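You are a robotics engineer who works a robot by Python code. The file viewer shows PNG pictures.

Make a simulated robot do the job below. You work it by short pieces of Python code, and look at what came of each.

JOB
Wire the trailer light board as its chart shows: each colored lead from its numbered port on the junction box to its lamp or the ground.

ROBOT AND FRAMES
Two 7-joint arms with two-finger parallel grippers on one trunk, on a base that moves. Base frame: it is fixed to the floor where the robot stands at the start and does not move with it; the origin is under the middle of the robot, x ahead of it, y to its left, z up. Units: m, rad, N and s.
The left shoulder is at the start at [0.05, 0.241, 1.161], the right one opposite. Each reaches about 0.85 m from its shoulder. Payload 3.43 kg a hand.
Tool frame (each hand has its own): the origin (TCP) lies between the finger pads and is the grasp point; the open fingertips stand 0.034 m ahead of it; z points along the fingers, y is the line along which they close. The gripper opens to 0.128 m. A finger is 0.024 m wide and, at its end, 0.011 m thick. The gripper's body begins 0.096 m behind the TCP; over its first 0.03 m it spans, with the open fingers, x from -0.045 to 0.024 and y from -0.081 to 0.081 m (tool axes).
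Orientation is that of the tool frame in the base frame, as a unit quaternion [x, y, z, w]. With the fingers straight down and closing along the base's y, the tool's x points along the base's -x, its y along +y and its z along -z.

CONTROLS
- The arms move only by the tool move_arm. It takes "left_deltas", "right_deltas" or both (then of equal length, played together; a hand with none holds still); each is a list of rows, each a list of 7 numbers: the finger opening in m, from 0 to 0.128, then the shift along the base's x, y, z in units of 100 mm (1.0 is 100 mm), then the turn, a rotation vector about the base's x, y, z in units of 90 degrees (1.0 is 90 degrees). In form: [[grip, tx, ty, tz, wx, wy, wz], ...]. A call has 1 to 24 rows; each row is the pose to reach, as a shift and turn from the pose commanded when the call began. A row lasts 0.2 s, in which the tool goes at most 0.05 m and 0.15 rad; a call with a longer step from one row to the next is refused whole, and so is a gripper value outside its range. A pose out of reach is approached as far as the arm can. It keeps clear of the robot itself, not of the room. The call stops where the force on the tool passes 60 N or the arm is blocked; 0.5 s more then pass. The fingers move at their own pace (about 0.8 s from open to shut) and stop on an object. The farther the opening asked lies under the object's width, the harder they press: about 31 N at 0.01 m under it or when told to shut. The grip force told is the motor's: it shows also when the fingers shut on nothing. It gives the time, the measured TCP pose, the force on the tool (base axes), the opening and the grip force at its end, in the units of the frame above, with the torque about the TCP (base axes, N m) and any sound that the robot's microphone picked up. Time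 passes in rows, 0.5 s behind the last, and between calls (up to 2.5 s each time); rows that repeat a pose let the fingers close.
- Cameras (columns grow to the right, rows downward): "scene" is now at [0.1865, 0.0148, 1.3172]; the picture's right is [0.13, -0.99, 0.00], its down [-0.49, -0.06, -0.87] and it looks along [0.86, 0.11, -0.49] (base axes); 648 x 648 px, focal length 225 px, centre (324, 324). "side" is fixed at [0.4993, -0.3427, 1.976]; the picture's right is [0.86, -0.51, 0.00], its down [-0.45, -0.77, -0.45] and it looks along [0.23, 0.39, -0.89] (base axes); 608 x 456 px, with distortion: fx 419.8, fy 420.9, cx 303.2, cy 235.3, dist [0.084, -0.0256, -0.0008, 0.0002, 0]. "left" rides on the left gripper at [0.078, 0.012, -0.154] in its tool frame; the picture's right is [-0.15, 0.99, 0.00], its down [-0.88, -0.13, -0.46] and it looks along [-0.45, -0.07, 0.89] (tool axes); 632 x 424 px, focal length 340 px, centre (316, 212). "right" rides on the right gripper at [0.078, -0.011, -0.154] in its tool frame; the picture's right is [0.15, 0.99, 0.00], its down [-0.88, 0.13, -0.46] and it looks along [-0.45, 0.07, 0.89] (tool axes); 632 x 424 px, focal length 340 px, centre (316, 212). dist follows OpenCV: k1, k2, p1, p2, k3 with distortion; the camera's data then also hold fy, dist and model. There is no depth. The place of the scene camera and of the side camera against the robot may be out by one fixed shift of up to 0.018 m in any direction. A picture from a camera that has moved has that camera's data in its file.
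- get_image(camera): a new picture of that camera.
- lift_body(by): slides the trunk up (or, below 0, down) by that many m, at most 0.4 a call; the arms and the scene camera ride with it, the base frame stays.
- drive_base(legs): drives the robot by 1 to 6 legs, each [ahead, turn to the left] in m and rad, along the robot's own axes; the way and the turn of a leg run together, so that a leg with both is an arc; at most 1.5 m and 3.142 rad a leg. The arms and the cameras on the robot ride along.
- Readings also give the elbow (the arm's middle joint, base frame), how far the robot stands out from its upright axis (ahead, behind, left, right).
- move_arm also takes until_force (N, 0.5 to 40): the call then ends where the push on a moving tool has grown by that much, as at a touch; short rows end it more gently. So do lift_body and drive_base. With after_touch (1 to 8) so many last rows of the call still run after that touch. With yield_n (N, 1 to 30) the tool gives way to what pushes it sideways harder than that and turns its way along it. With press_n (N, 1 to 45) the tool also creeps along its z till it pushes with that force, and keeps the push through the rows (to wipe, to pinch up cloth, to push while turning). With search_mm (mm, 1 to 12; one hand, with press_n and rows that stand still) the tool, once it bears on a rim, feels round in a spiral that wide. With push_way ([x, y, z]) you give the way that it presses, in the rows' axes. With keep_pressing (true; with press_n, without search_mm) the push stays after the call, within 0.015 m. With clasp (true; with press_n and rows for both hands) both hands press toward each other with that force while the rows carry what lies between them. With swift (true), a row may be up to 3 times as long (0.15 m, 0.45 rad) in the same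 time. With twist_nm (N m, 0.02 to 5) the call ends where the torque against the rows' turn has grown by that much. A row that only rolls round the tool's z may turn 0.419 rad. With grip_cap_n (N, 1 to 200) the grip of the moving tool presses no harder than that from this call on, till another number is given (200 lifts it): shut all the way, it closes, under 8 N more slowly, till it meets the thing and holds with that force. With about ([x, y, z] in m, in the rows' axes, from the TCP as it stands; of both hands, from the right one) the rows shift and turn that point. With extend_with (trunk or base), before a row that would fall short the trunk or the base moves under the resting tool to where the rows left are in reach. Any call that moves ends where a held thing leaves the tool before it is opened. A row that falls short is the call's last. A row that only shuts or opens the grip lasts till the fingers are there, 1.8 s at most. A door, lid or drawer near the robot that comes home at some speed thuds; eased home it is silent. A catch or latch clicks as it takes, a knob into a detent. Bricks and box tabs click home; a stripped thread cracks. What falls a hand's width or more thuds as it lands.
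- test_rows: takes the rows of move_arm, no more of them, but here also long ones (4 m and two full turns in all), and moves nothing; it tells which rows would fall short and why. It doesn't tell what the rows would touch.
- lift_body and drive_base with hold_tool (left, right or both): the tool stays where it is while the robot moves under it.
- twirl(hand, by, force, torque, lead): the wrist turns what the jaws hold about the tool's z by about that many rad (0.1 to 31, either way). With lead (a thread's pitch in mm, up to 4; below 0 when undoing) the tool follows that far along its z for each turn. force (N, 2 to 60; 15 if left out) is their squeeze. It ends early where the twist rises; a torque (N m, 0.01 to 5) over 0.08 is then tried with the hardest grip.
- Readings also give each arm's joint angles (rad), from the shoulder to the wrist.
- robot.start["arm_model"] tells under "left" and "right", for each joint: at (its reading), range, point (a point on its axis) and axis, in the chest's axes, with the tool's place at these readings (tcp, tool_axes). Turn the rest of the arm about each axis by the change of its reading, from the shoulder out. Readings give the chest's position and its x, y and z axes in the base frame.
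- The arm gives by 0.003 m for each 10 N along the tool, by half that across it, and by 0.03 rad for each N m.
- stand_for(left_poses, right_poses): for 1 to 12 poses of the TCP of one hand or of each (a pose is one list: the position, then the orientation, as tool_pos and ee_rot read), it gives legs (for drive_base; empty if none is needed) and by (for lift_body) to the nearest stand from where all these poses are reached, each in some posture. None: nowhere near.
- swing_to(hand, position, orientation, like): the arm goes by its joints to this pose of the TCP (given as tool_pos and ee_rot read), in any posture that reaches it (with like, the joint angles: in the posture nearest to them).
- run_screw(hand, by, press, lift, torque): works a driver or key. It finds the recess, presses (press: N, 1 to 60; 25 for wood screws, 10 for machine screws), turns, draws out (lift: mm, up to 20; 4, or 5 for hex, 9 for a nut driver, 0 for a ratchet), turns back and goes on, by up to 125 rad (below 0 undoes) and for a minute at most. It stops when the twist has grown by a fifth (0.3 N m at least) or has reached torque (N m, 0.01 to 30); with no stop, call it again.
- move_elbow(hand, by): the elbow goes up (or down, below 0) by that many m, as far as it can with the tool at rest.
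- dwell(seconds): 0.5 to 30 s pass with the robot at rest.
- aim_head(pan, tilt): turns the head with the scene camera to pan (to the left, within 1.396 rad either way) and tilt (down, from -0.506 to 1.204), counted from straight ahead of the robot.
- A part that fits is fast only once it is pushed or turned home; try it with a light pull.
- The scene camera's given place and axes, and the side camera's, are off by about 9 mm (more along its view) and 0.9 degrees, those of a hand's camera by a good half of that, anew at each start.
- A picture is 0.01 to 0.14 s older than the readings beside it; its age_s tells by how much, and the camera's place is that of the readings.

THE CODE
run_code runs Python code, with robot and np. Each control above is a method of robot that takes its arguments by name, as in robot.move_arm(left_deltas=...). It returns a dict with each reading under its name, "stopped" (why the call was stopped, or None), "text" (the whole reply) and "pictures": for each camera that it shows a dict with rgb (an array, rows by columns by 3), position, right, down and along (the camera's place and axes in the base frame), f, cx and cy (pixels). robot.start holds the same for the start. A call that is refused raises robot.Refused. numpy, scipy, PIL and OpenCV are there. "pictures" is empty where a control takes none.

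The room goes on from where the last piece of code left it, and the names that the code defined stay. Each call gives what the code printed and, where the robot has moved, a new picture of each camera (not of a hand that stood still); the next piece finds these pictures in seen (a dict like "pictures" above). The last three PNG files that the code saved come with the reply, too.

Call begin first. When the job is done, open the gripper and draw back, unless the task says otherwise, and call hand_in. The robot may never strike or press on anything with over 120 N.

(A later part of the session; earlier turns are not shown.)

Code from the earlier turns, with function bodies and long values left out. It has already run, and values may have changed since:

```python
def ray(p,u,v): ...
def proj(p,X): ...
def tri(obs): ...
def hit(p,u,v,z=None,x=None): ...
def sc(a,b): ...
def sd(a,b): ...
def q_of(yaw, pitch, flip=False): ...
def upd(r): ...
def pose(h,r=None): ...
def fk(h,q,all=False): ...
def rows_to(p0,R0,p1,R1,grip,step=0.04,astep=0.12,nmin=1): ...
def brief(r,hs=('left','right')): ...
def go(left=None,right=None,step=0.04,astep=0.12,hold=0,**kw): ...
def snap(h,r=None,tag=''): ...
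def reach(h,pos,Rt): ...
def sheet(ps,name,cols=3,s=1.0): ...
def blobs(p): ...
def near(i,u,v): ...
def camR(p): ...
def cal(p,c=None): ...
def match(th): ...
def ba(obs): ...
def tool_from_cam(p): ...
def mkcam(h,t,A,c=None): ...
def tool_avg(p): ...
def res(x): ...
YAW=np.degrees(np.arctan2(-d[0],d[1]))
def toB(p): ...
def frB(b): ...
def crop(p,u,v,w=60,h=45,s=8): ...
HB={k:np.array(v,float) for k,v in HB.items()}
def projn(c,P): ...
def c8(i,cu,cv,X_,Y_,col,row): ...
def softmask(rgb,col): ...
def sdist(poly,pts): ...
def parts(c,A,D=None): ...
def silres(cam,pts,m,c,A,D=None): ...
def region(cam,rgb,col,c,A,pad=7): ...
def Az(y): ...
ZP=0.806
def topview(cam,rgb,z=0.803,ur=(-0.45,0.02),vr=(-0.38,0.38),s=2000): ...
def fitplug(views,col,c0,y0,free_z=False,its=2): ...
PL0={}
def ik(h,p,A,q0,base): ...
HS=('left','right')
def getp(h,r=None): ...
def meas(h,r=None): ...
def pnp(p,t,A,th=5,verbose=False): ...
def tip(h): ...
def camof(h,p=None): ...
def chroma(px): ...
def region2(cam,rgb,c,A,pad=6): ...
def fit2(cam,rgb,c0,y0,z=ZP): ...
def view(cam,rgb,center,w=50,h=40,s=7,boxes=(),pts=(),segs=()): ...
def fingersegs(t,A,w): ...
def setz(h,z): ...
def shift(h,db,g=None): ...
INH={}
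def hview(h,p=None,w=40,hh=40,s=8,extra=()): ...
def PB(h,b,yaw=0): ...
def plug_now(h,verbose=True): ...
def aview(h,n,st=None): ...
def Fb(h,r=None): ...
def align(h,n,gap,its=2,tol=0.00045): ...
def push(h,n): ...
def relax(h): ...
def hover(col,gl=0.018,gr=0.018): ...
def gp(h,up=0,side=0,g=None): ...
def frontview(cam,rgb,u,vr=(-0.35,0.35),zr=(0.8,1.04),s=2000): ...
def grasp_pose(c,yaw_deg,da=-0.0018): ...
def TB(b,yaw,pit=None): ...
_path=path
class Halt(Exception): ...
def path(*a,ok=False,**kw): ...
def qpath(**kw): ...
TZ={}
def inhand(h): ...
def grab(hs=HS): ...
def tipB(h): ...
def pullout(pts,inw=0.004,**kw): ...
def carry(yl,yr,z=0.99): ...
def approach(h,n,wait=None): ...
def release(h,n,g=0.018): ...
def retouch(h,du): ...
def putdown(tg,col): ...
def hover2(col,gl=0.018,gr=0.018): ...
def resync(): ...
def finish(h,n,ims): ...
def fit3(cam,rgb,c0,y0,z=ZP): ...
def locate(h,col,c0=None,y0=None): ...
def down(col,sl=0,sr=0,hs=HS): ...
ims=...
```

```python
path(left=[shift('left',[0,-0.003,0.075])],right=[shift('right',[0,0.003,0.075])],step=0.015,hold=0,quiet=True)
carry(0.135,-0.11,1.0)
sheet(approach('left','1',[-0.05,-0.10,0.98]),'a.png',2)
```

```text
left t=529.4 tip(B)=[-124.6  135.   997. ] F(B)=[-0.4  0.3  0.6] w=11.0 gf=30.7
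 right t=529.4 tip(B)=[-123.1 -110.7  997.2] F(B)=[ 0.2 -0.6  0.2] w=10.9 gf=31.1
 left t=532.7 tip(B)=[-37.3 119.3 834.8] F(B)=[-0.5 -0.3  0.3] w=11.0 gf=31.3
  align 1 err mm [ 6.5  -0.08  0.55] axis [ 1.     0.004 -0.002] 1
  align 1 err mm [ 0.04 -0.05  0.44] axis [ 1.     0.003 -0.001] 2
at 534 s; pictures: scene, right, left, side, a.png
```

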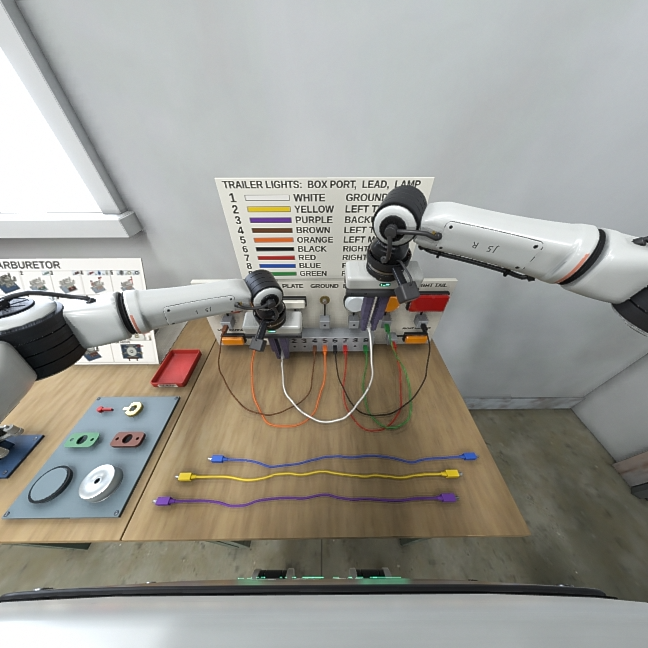

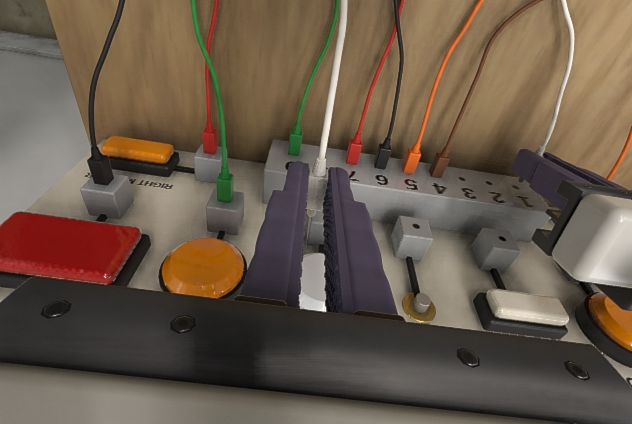

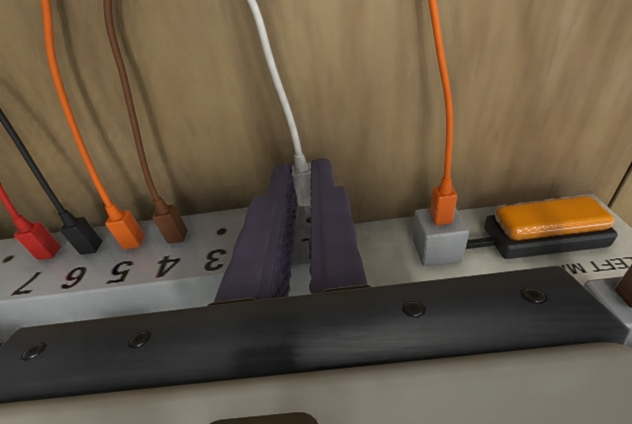

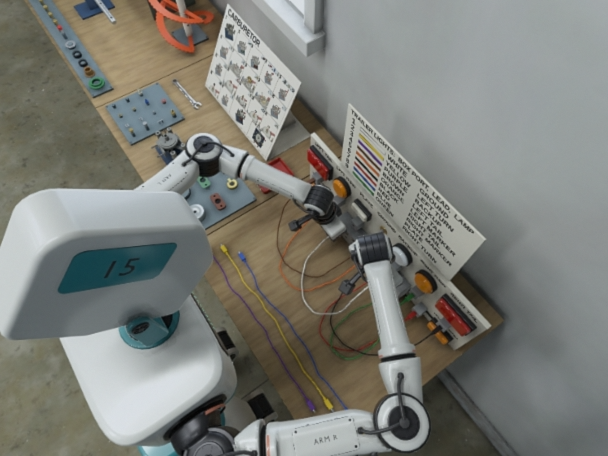

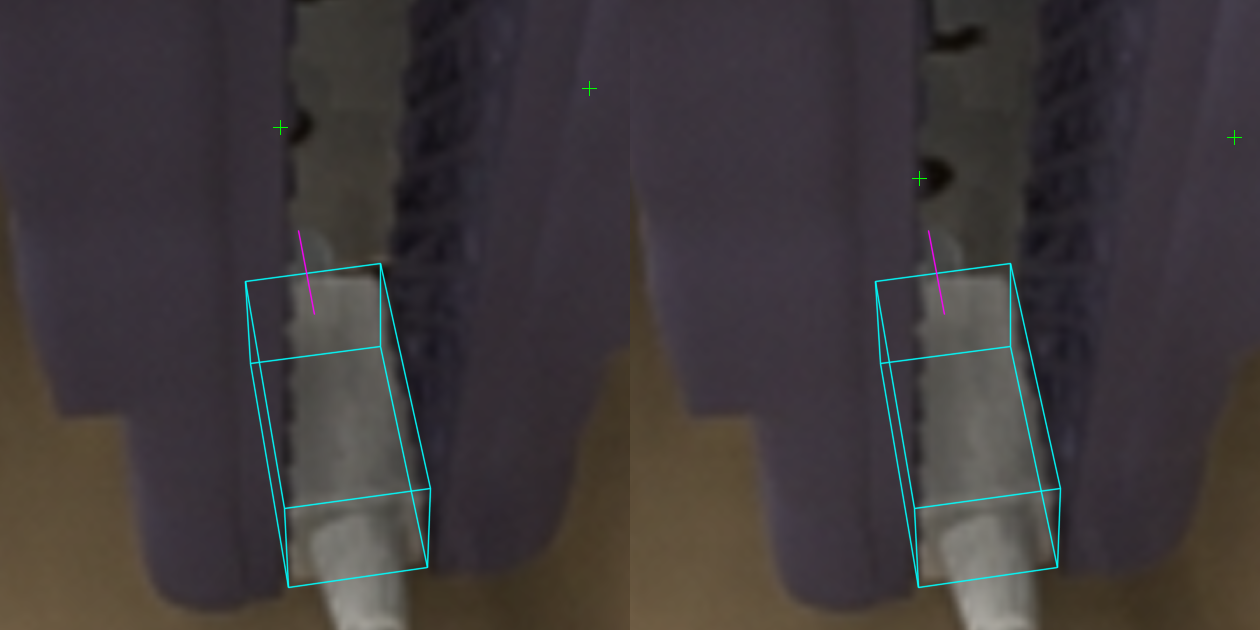

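```python
ims=[]; finish('left','1',ims)
path(left=[TB([-0.08,0.14,0.98],0),TB([-0.13,0.26,1.01],0)])
path(right=[PB('right',[-0.05,0.0,0.985])],step=0.015,hold=0,quiet=True)
ims+=approach('right','GND'); sheet(ims,'a.png',2)
```

```text
[">> ['heard: snap']"]
    ([-11.5, -0.9, 0.0], [0.1, -0.3, -0.3])
    ([-9.0, 0.3, -0.0], [-0.3, 0.1, -0.2])
    ([-8.8, -0.2, -0.2], [-0.5, 0.1, -0.9])
    ([-7.2, -0.2, -0.2], [-2.7, 0.2, -2.2])
    ([-5.9, -0.3, -0.4], [-3.7, -0.0, -2.5])
    ([-4.8, -0.3, -0.6], [-5.0, -0.2, -1.9])
    ([-3.7, -0.4, -0.7], [-8.5, 0.3, -1.2])
    ([-3.1, -0.2, -0.4], [-10.8, 0.7, 0.1])
    ([-0.1, -0.1, -0.2], [-8.1, -0.1, -2.0])
    ([0.7, -0.1, -0.2], [-9.9, 0.3, -1.0])
    ([0.5, 0.0, 0.0], [-15.5, 1.3, -0.6])
snap True
  pull test [ 1.   0.1 -1.4] [ 4.4 -0.1 -0.8] moved [ 0.5 -0.3 -0.8]
 left t=551.2 tip(B)=[-53.  119.9 894.2] F(B)=[-0.  -0.6 -0.4] w=17.8 gf=0.1
 left t=553.6 tip(B)=[-128.7  259.3 1010. ] F(B)=[ 0.2 -0.6  0.2] w=17.8 gf=0.0
 right t=558.2 tip(B)=[-22.9  -0.6 909.5] F(B)=[-0.1  0.6 -0.9] w=10.9 gf=31.4
  align GND err mm [ 5.41  0.43 -0.67] axis [1.    0.002 0.001] 6
  align GND err mm [ 0.31 -0.13  0.53] axis [1.    0.001 0.001] 6
  align GND err mm [ 0.28 -0.07  0.36] axis [1.    0.001 0.001] 6
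at 560 s; pictures: scene, right, left, side, a.png
```

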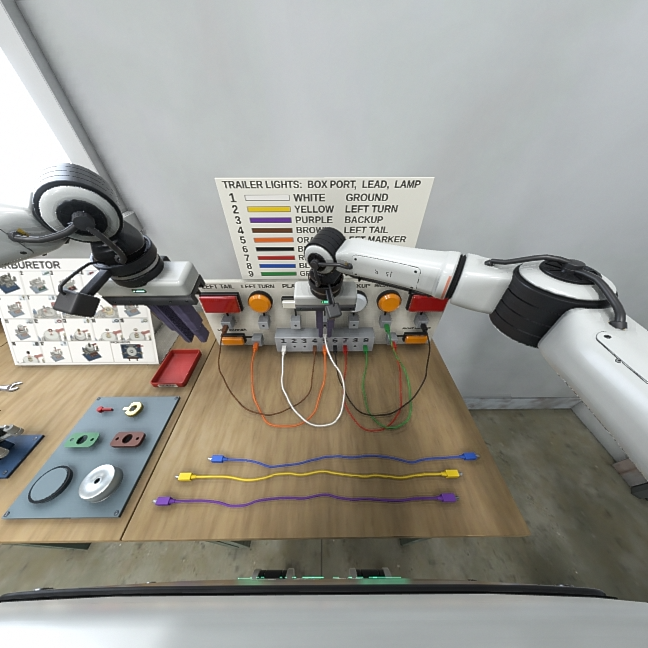

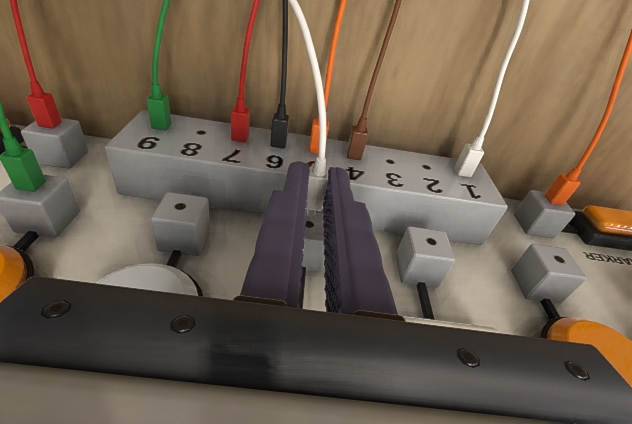

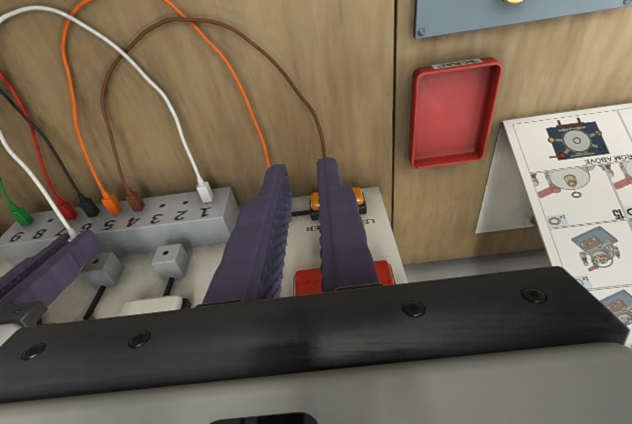

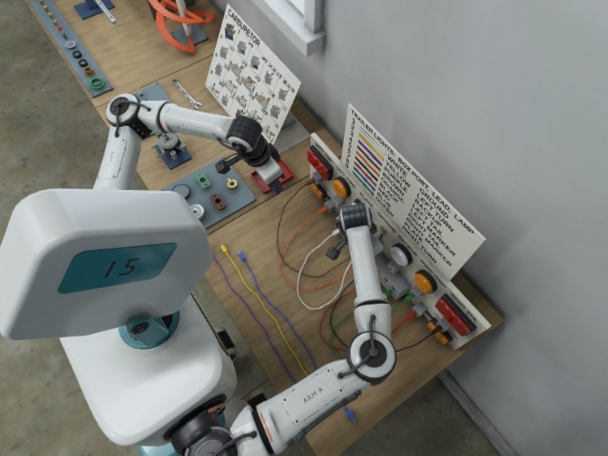

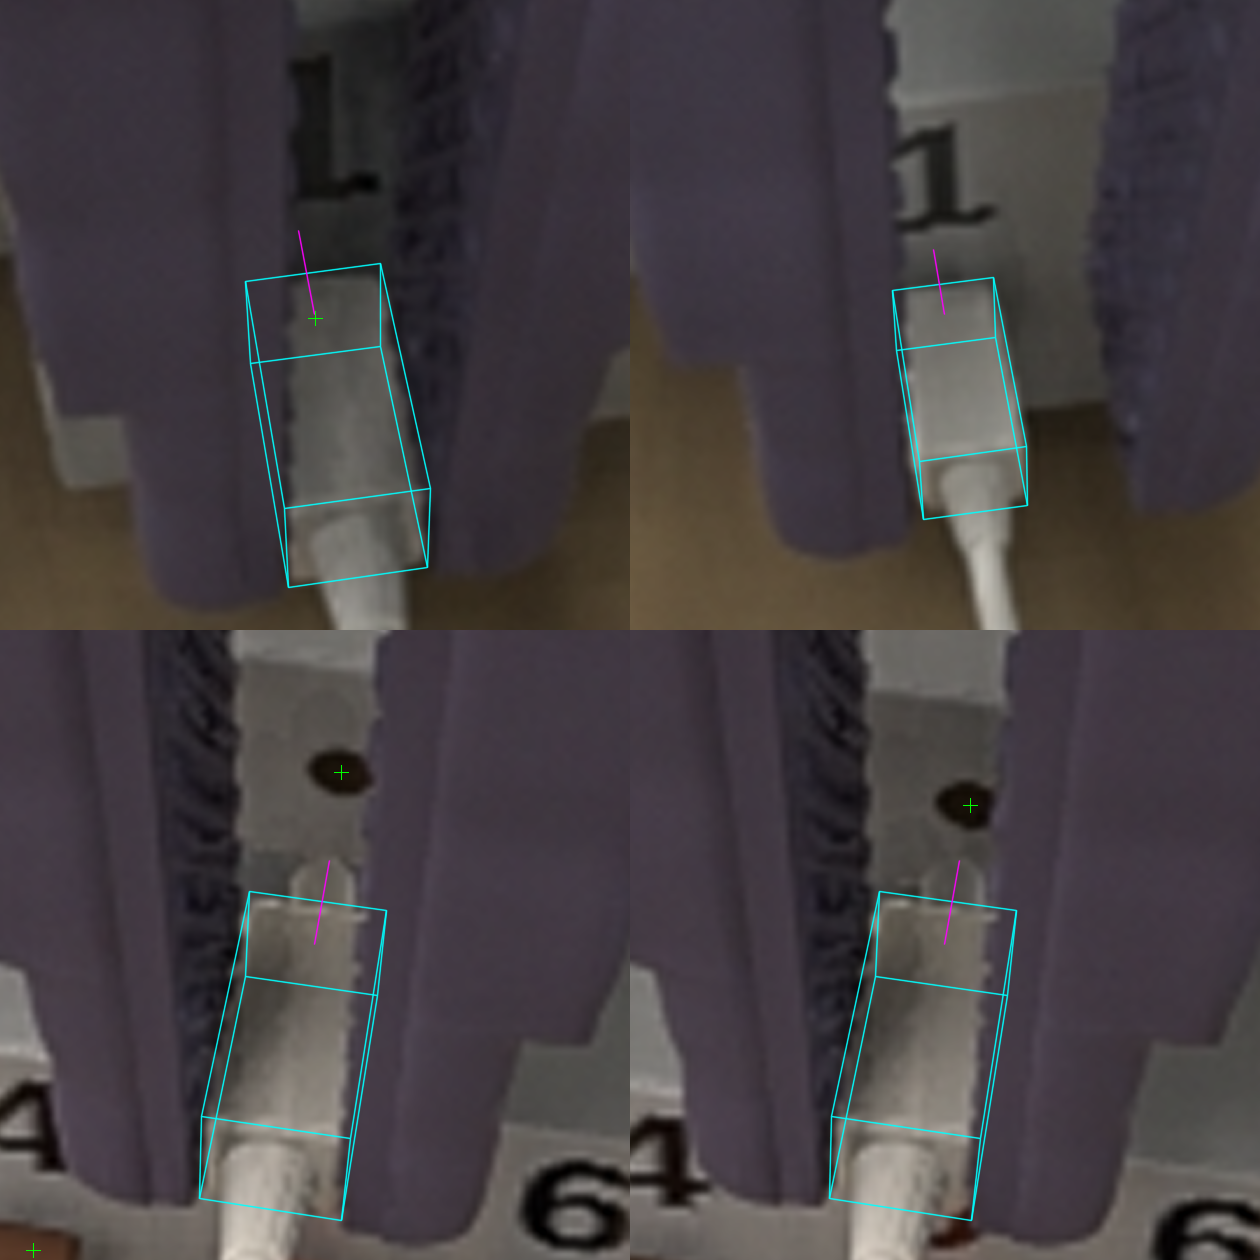

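```python
ims=[]; finish('right','GND',ims)
path(right=[TB([-0.10,-0.06,1.0],0),TB([-0.14,-0.2,1.0],0)],hold=0,quiet=True)
for h in HS:
    c,y=PL0['yellow',h[0].upper()]; print(reach(h,*TB(toB(c),np.degrees(y)-YAW)))
ims+=hover('yellow'); sheet(ims,'a.png',2)
```

```text
[">> ['heard: snap']"]
    ([-11.7, -0.6, -0.3], [-0.1, -0.2, 0.1])
    ([-10.0, -0.6, -0.3], [0.0, 0.1, -0.1])
    ([-8.3, -0.0, -0.2], [-0.6, -0.1, 0.6])
    ([-6.9, -0.0, -0.1], [-2.9, -0.9, 0.3])
    ([-6.2, 0.0, -0.1], [-3.8, -1.4, -0.2])
    ([-4.7, -0.0, -0.1], [-6.8, -1.7, 0.6])
    ([-3.9, -0.0, -0.1], [-9.1, -1.9, 1.3])
    ([-1.7, -0.0, -0.1], [-8.4, -1.5, 1.0])
    ([0.1, -0.1, -0.2], [-7.9, -1.2, 0.7])
    ([0.6, 0.0, -0.1], [-11.9, -2.1, 0.7])
snap True
  pull test [ 1.2  0.4 -0.2] [ 4.5  0.5 -0.8] moved [0. 0. 0.]
 right t=576.4 tip(B)=[-40.8  -1.5 969. ] F(B)=[0.  0.6 0.9] w=17.7 gf=0.1
every row is in reach
every row is in reach
!! pose error left [ 31.8702   0.4136 118.1621]
!! pose error right [ 25.982    8.5866 116.2812]
>> ['left hand out of reach, approached as far as the arm can: row 8 (row 8: joint 4 at its end (1 is at the shoulder); short by 0.014 m and 0.052 rad)', 'right hand out of reach, approached as far as the arm can: row 8 (row 8: joint 4 at its end (1 is at the shoulder); short by 0.01 m and 0.035 rad)']
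 left t=580.6 tip(B)=[-283.4  278.1  960.1] F(B)=[-0.2  0.5 -0.7] w=17.8 gf=0.1
 right t=580.6 tip(B)=[-287.6 -243.8  958.2] F(B)=[ 0.5 -0.1  0.4] w=17.7 gf=0.0
 fit left yellow [-321.3  283.2  806. ] 90.3 0.117
 fit right yellow [-321.2 -254.2  806. ] -89.8 0.118
at 581 s; pictures: scene, right, left, side, a.png
```

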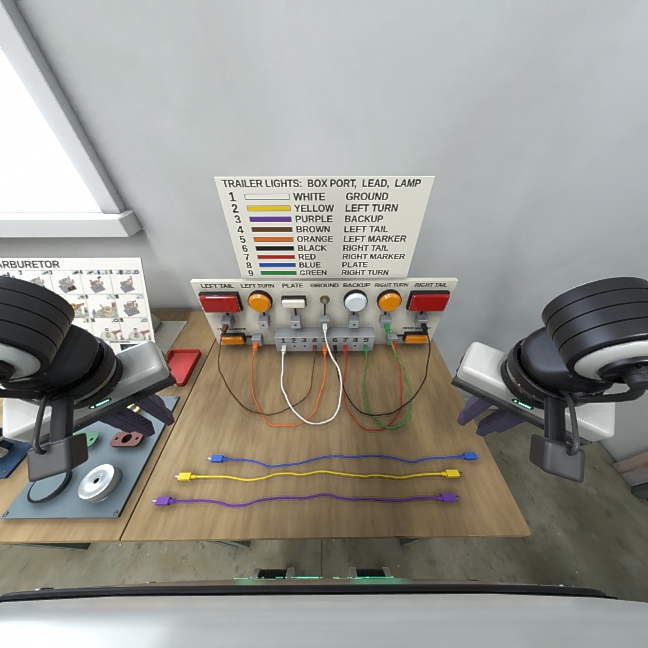

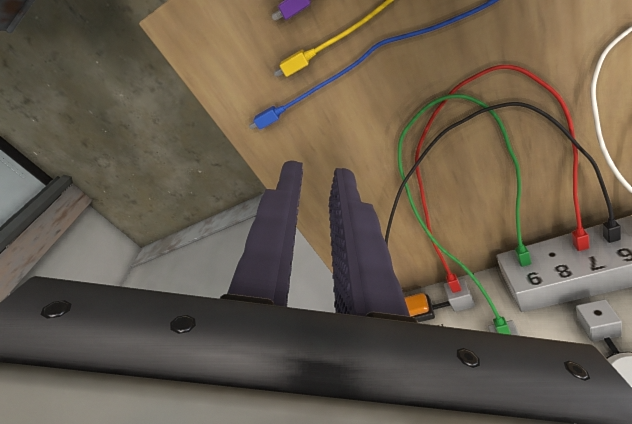

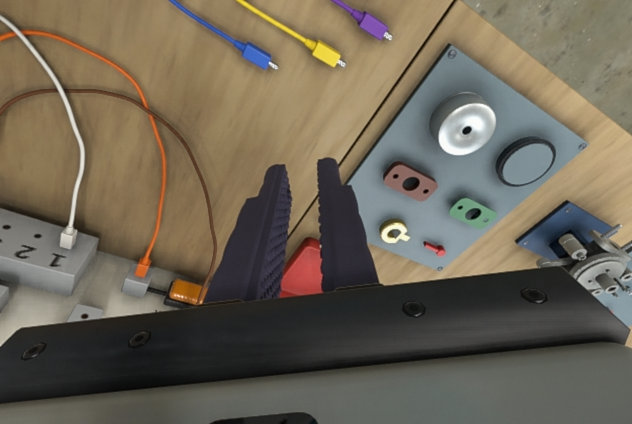

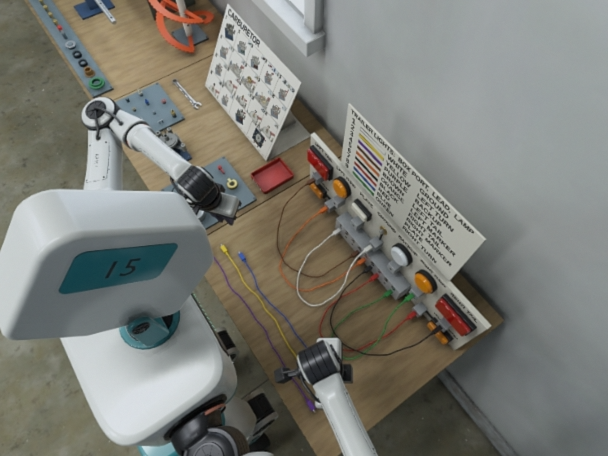

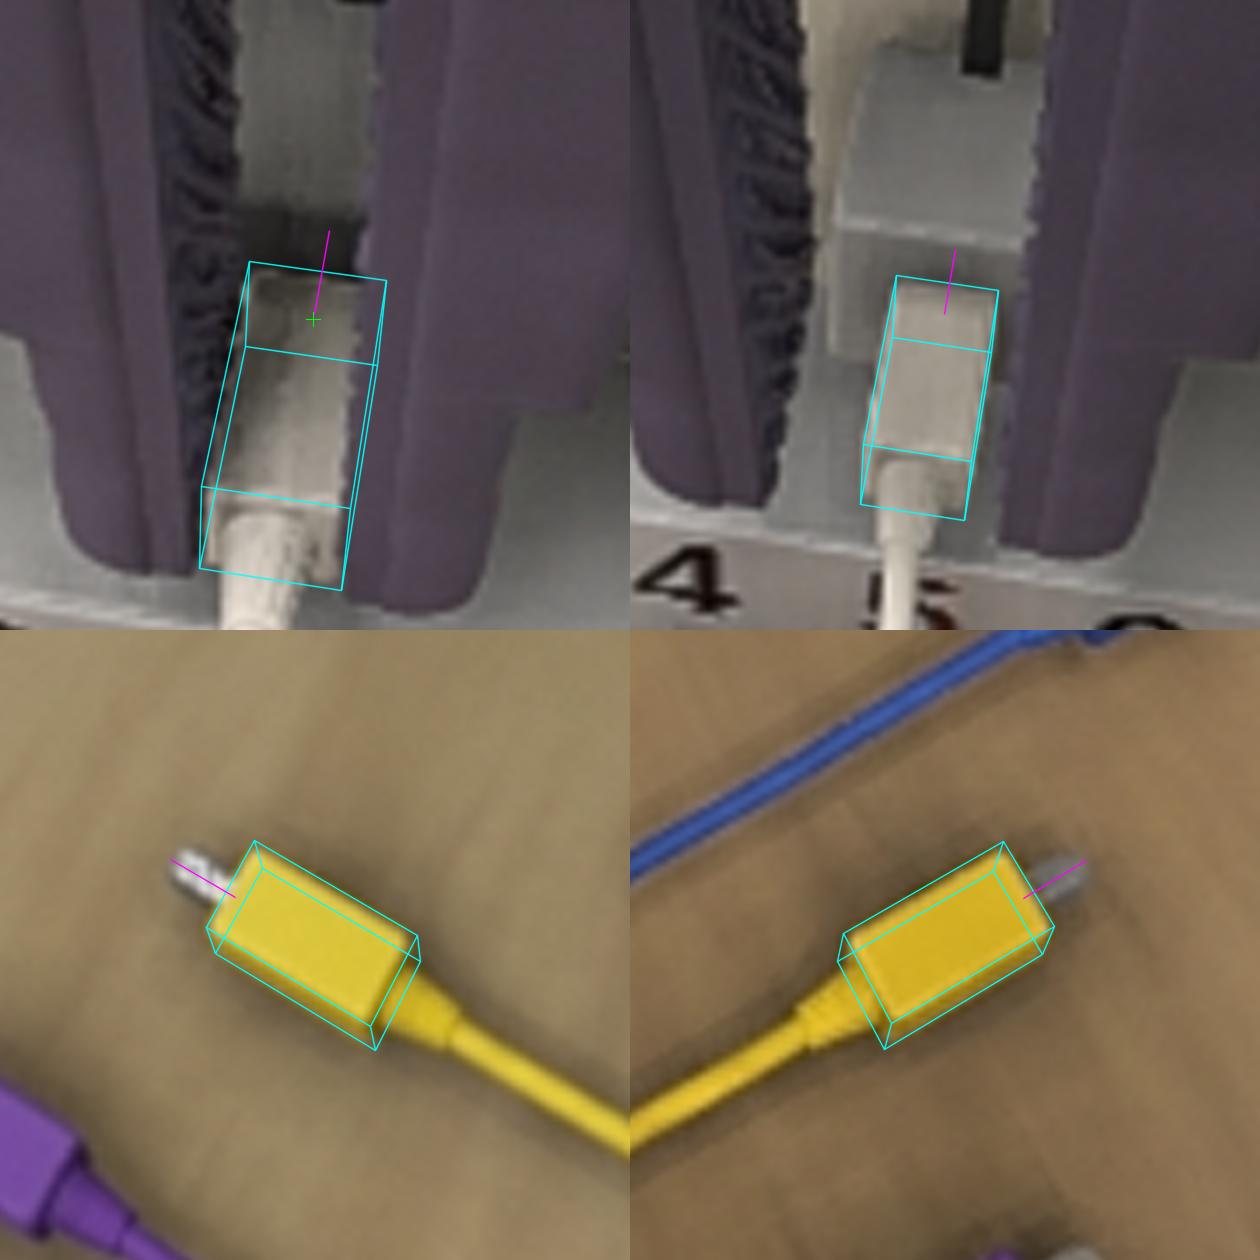

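```python
def path(*a,ok=False,**kw):
    r=_path(*a,**kw)
    if 'out of reach' in r['text']:
        resync(); raise Halt('out of reach')
    if r['stopped'] and not ok: raise Halt(r['stopped'])
    return r
resync()
path(left=[TB([-0.23,0.28,0.97],60)],right=[TB([-0.23,-0.25,0.97],-60)],hold=0)
r=upd(robot.drive_base(legs=[[-0.07,0]])); print(r['stopped'],r['robot x, y, heading']); resync()
sheet(hover2('yellow'),'a.png',2)
```

```text
left t=582.0 tip(B)=[-231.   281.8  969.3] F(B)=[ 0.3 -0.1  0.1] w=17.8 gf=0.0
 right t=582.0 tip(B)=[-230.  -250.   970.2] F(B)=[0.2 0.7 0.4] w=17.7 gf=0.0
None [0.2299, -0.0445, 0.077]
 left t=585.5 tip(B)=[-321.   282.1  841.5] F(B)=[-0.5  0.5 -1.8] w=17.8 gf=0.2
 right t=585.5 tip(B)=[-321.7 -253.5  842.2] F(B)=[-0.2  0.6 -0.6] w=17.7 gf=0.0
 fit left yellow [-321.   283.6  806. ] 90.1 0.121
 fit right yellow [-320.7 -253.5  806. ] -90.7 0.174
at 586 s; pictures: scene, right, left, side, a.png
```

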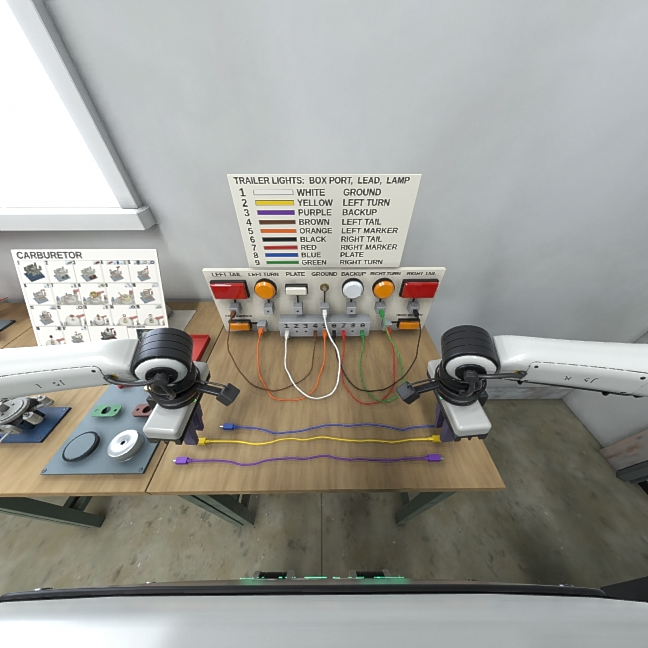

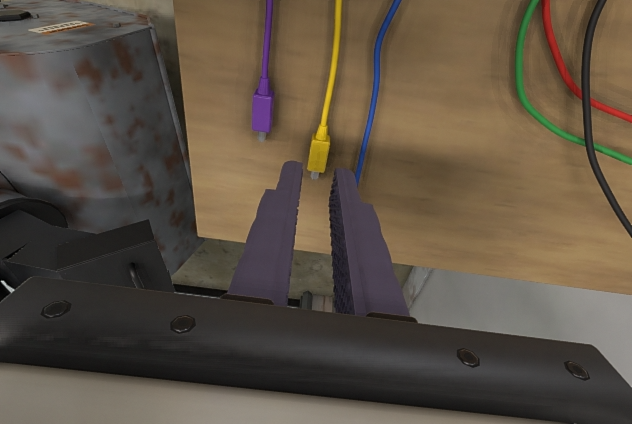

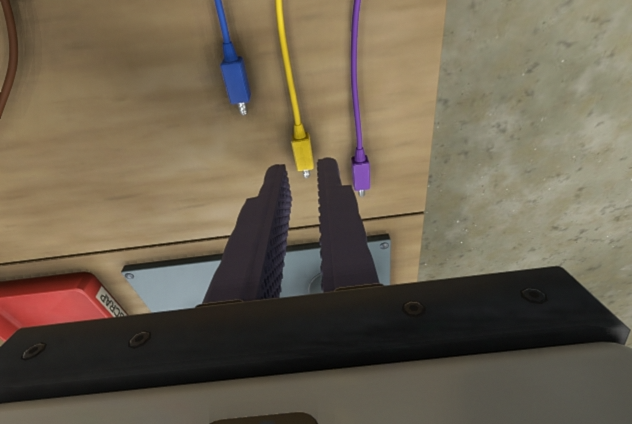

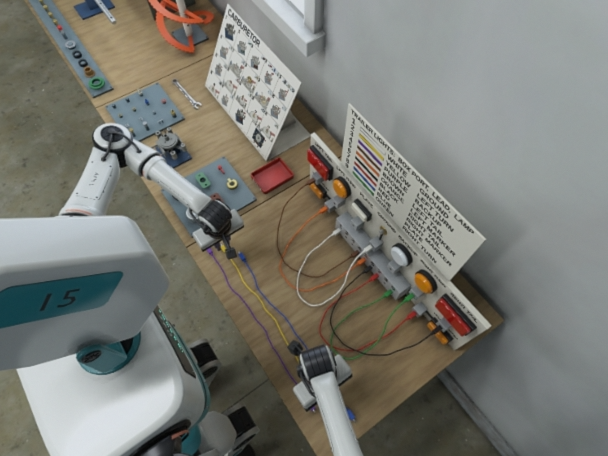

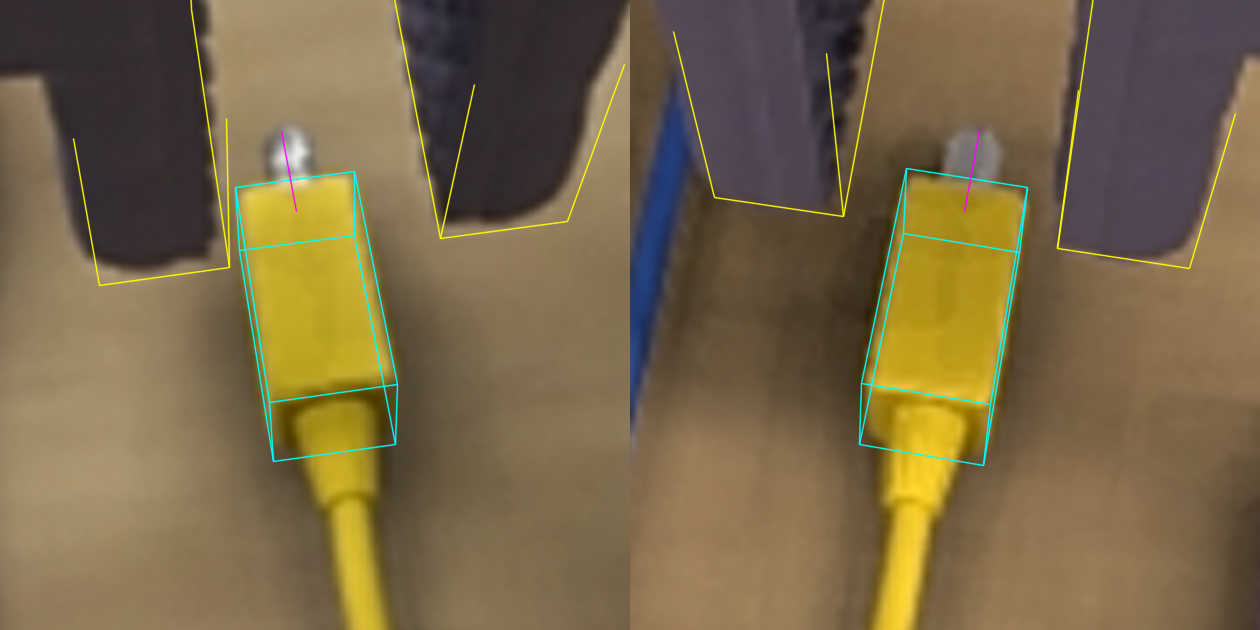

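```python
ims=down('yellow',0,0)
if max(TZ.values())<0.8015: ims=grab()
sheet(ims,'a.png',2)
```

```text
fit left yellow [-322.2  284.3  806. ] 90.1 0.12
 fit right yellow [-320.3 -253.7  806. ] -92.1 0.199
 touch left True corner z 799.7 [-0.4 -1.2  0.1]
 touch right True corner z 799.3 [-0.2  0.5 -0.2]
 left t=595.4 tip(B)=[-321.9  283.5  802.4] F(B)=[-0.5 -0.3  0.4] w=10.8 gf=30.6
 right t=595.4 tip(B)=[-321.9 -252.   802.5] F(B)=[-0.1 -0.4  0.2] w=10.9 gf=31.5
 in hand left [-1.5147  0.3    31.0746]
 in hand right [-1.5605  0.8    30.8937]
 left t=598.2 tip(B)=[-325.5  278.6  825.1] F(B)=[-0.7  0.5  0. ] w=10.7 gf=31.5
 right t=598.2 tip(B)=[-324.1 -247.9  825.4] F(B)=[-0.5  0.2  0.8] w=10.9 gf=31.0
at 598 s; pictures: scene, right, left, side, a.png
```

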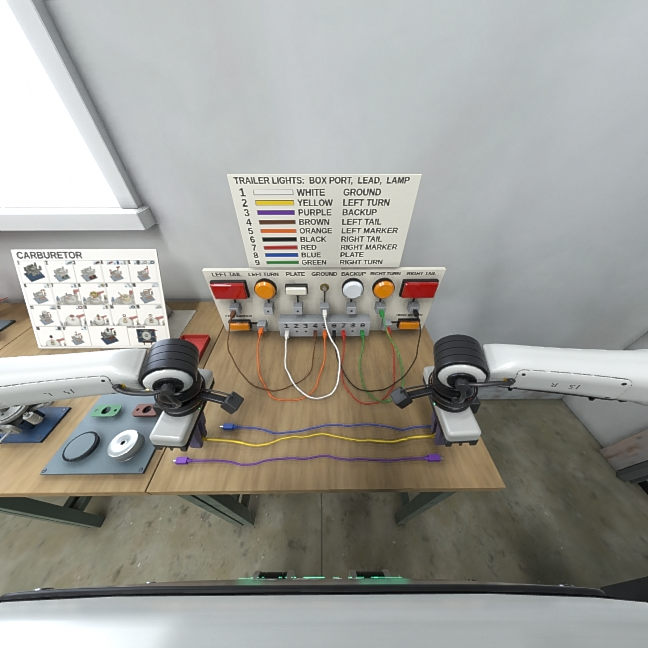

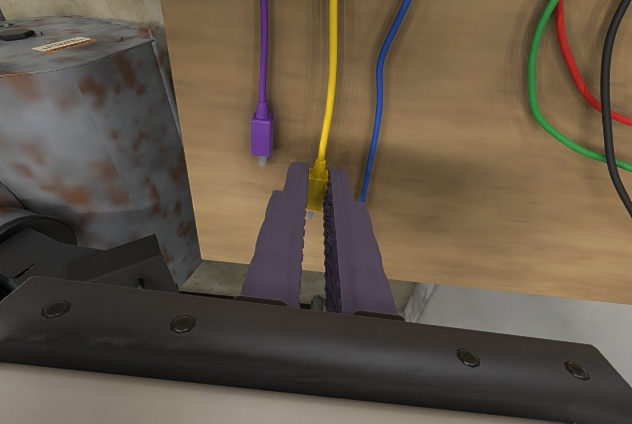

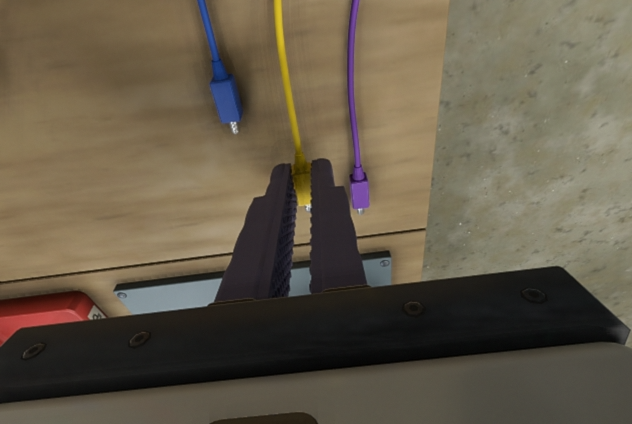

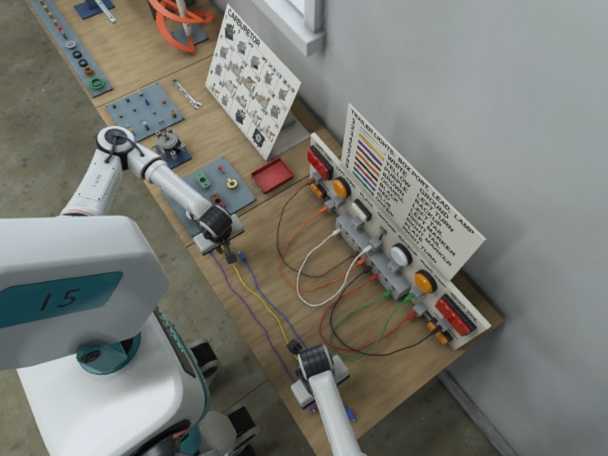

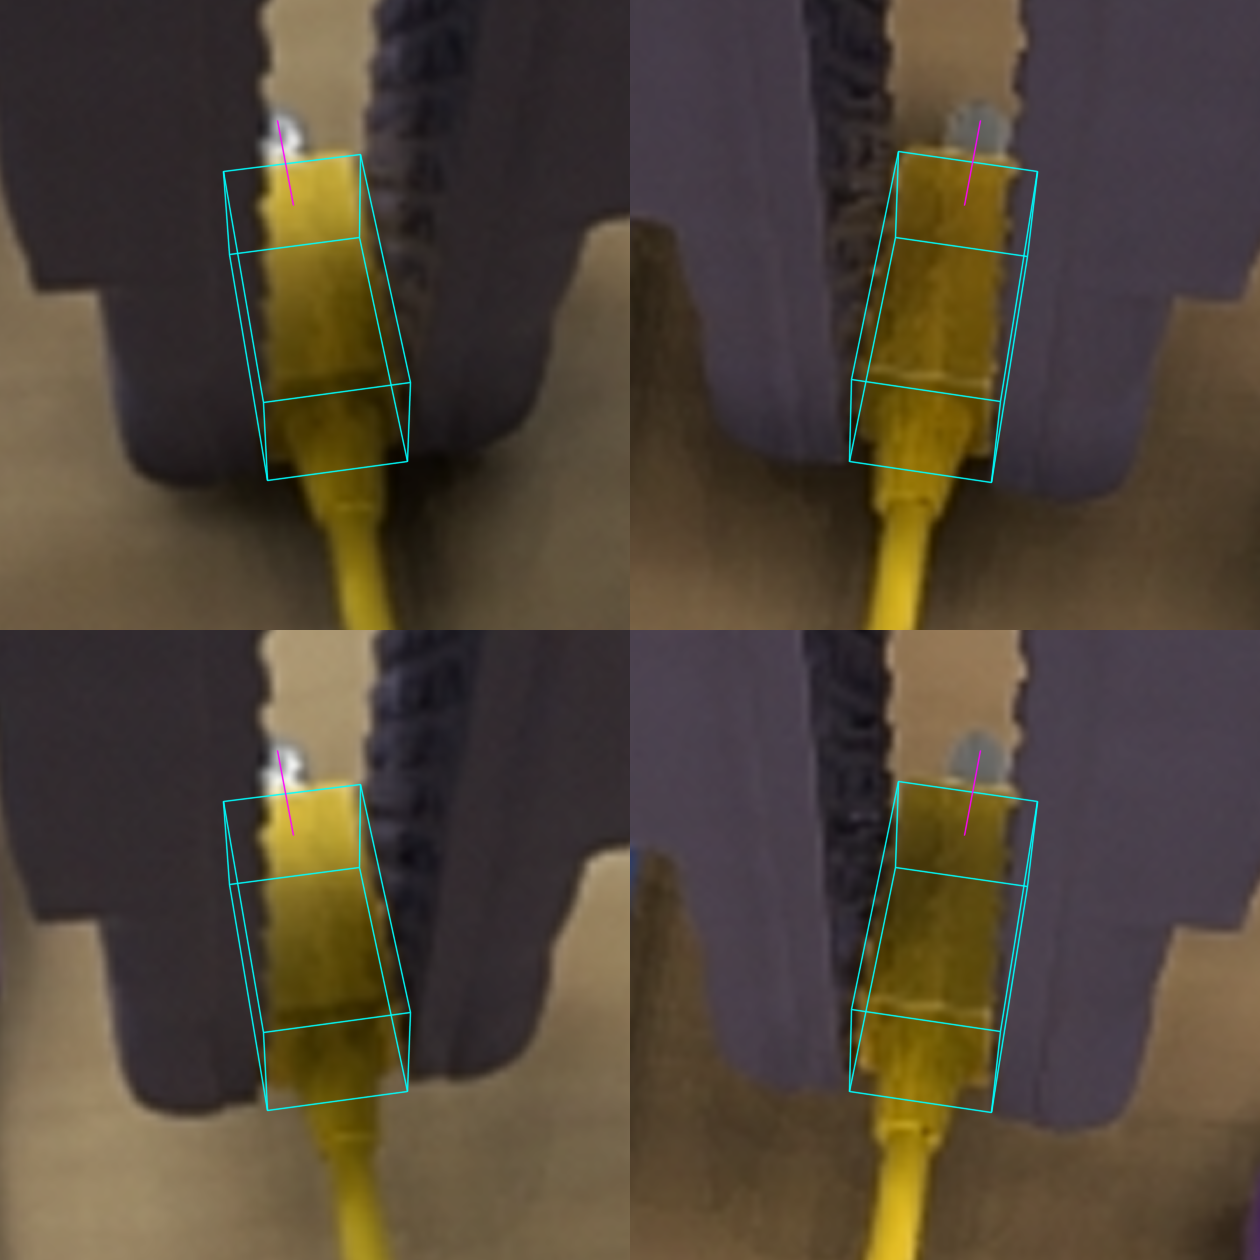

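```python
def fwd(h,d): INH[h]=(INH[h][0]+INH[h][1][:,0]*d,INH[h][1])
fwd('left',0.0009); fwd('right',0.0013)
def carry(yl,yr,z=1.0,u=-0.11):
    bl,br=tipB('left'),tipB('right')
    ml=(bl[1]+yl)/2; mr=(br[1]+yr)/2
    if ml-mr>0.45: d=(ml-mr-0.45)/2; ml-=d; mr+=d
    return path(left=[TB([bl[0]+0.01,bl[1]-0.012,z-0.03],85),TB([u-0.1,ml,z+0.01],45),PB('left',[u,yl,z])],
                right=[TB([br[0]+0.01,br[1]+0.012,z-0.03],-85),TB([u-0.1,mr,z+0.01],-45),PB('right',[u,yr,z])],hold=1)
path(left=[shift('left',[0,-0.003,0.075])],right=[shift('right',[0,0.003,0.075])],step=0.015,hold=0,quiet=True)
carry(0.23,-0.02,1.02,-0.17)
r=upd(robot.drive_base(legs=[[0.07,0],[0,0.14]])); print(r['stopped'],r['robot x, y, heading']); resync()
print(tipB('left'),tipB('right'))
t=reach('right',*PB('right',HB['2']+[0.008,0,0])); print(t)
if 'every row' in t:
    path(left=[PB('left',[-0.07,0.315,1.02])],right=[PB('right',[-0.07,0.09,0.98])],hold=0,quiet=True)
    sheet(approach('right','2',[-0.05,0.31,0.98]),'a.png',2)
```

```text
left t=604.5 tip(B)=[-184.   230.  1016.9] F(B)=[ 0.3 -0.4  0.1] w=10.8 gf=30.8
 right t=604.5 tip(B)=[-183.4  -20.9 1016.4] F(B)=[-0.2 -0.7  0. ] w=10.9 gf=31.0
None [0.2992, -0.0421, 0.212]
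[-0.1484  0.2954  1.0162] [-0.1144  0.0467  1.0163]
every row is in reach
 right t=611.0 tip(B)=[-36.6  90.7 833.9] F(B)=[-0.1  0.  -0.8] w=10.9 gf=30.8
  align 2 err mm [ 5.09 -0.19  0.38] axis [1.    0.003 0.004] 2
  align 2 err mm [ 0.9  -0.02 -0.03] axis [1.    0.003 0.003] 1
at 612 s; pictures: scene, right, left, side, a.png
```

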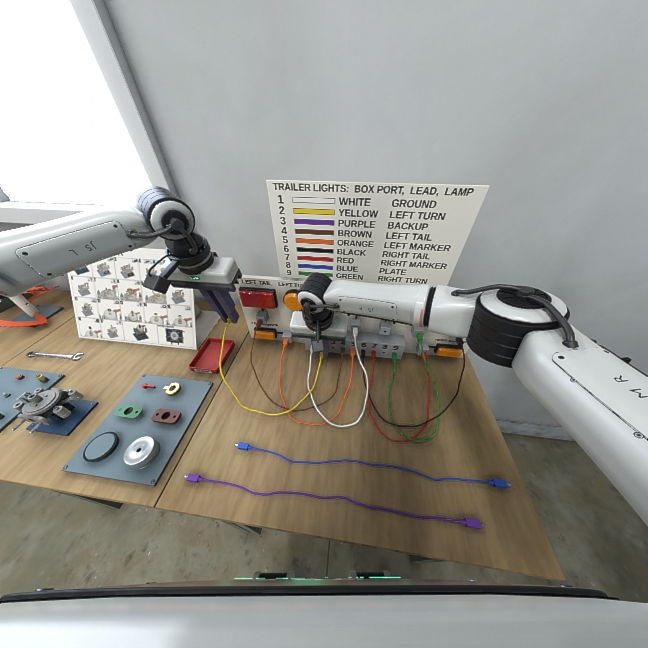

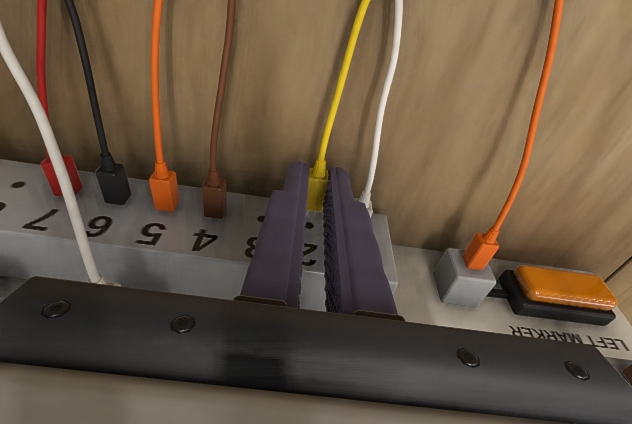

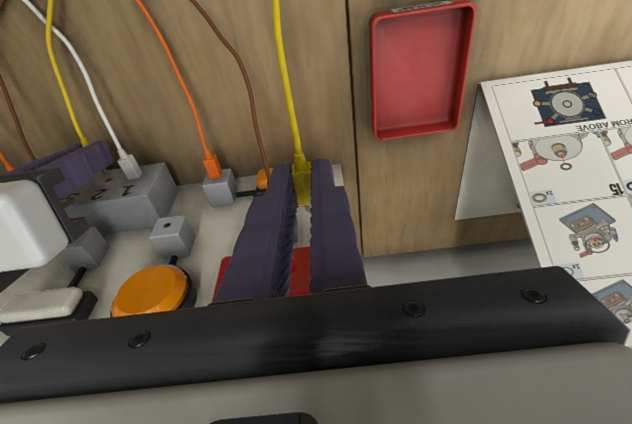

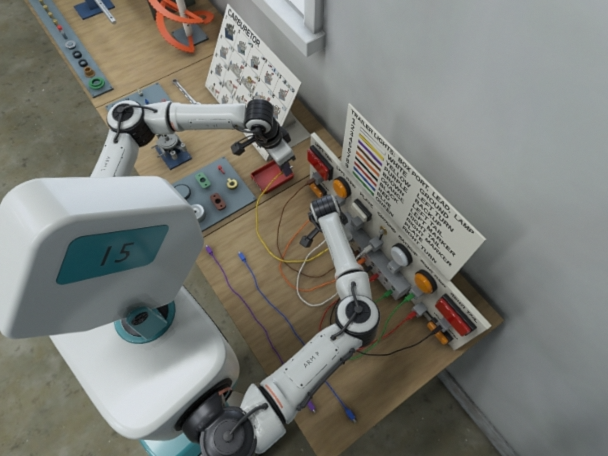

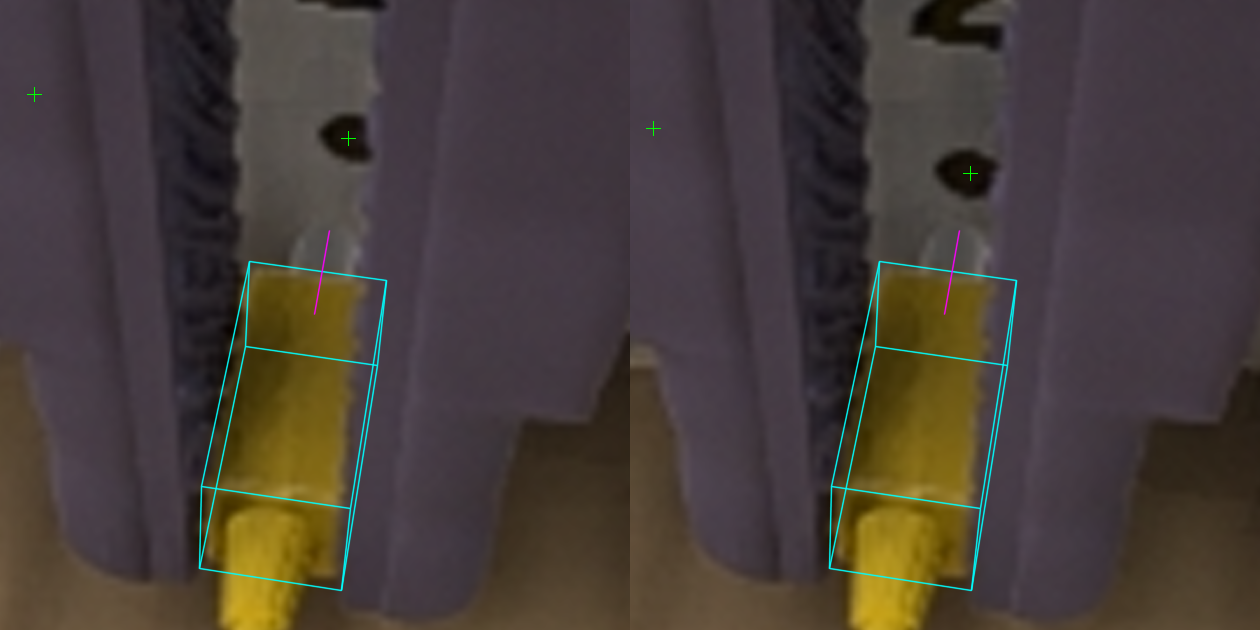

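```python
ims=[]; finish('right','2',ims)
path(right=[TB([-0.08,0.07,0.98],0),TB([-0.13,-0.08,1.02],0)])
path(left=[PB('left',[-0.07,0.27,1.06]),PB('left',[-0.07,0.172,1.06]),PB('left',[-0.05,0.172,0.98])],step=0.02,hold=0,quiet=True)
ims+=approach('left','LTURN'); sheet(ims,'a.png',2)
```

```text
[">> ['heard: snap']"]
    ([-13.2, -0.4, 0.1], [-0.1, 0.5, 0.3])
    ([-11.0, -0.0, 0.2], [0.1, -0.1, -0.1])
    ([-9.4, 0.1, 0.2], [-0.8, -0.4, 0.2])
    ([-8.4, 0.3, 0.3], [-2.5, -0.6, 0.1])
    ([-6.1, -0.1, -0.1], [-4.0, -1.6, 0.4])
    ([-5.9, 0.1, 0.5], [-6.1, -1.7, 1.1])
    ([-5.3, 0.5, 0.5], [-8.3, -2.5, 1.3])
    ([-3.8, 0.6, 0.1], [-8.9, -1.6, 0.7])
    ([-1.0, 0.5, 0.5], [-7.7, -1.1, 0.6])
    ([-0.4, -0.2, 0.3], [-10.0, -2.8, 1.5])
    ([-0.2, 0.4, -0.0], [-15.6, -3.7, 2.2])
snap True
  pull test [ 1.5  0.8 -0.8] [ 4.2  1.  -0.7] moved [-0.9 -0.1 -0.6]
 right t=629.5 tip(B)=[-54.   89.1 895.3] F(B)=[-0.1 -0.4  0.2] w=17.8 gf=0.1
 right t=632.2 tip(B)=[-130.   -80.7 1019.6] F(B)=[ 0.6 -0.1  0.3] w=17.8 gf=0.1
 left t=638.3 tip(B)=[-24.1 171.  908.7] F(B)=[-0.4  0.  -0.8] w=10.7 gf=30.8
  align LTURN err mm [ 5.77 -0.24  0.23] axis [1.    0.004 0.003] 2
  align LTURN err mm [0.07 0.05 0.72] axis [1.    0.004 0.002] 2
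  align LTURN err mm [ 0.13 -0.1  -0.29] axis [1.    0.004 0.002] 2
at 640 s; pictures: scene, right, left, side, a.png
```

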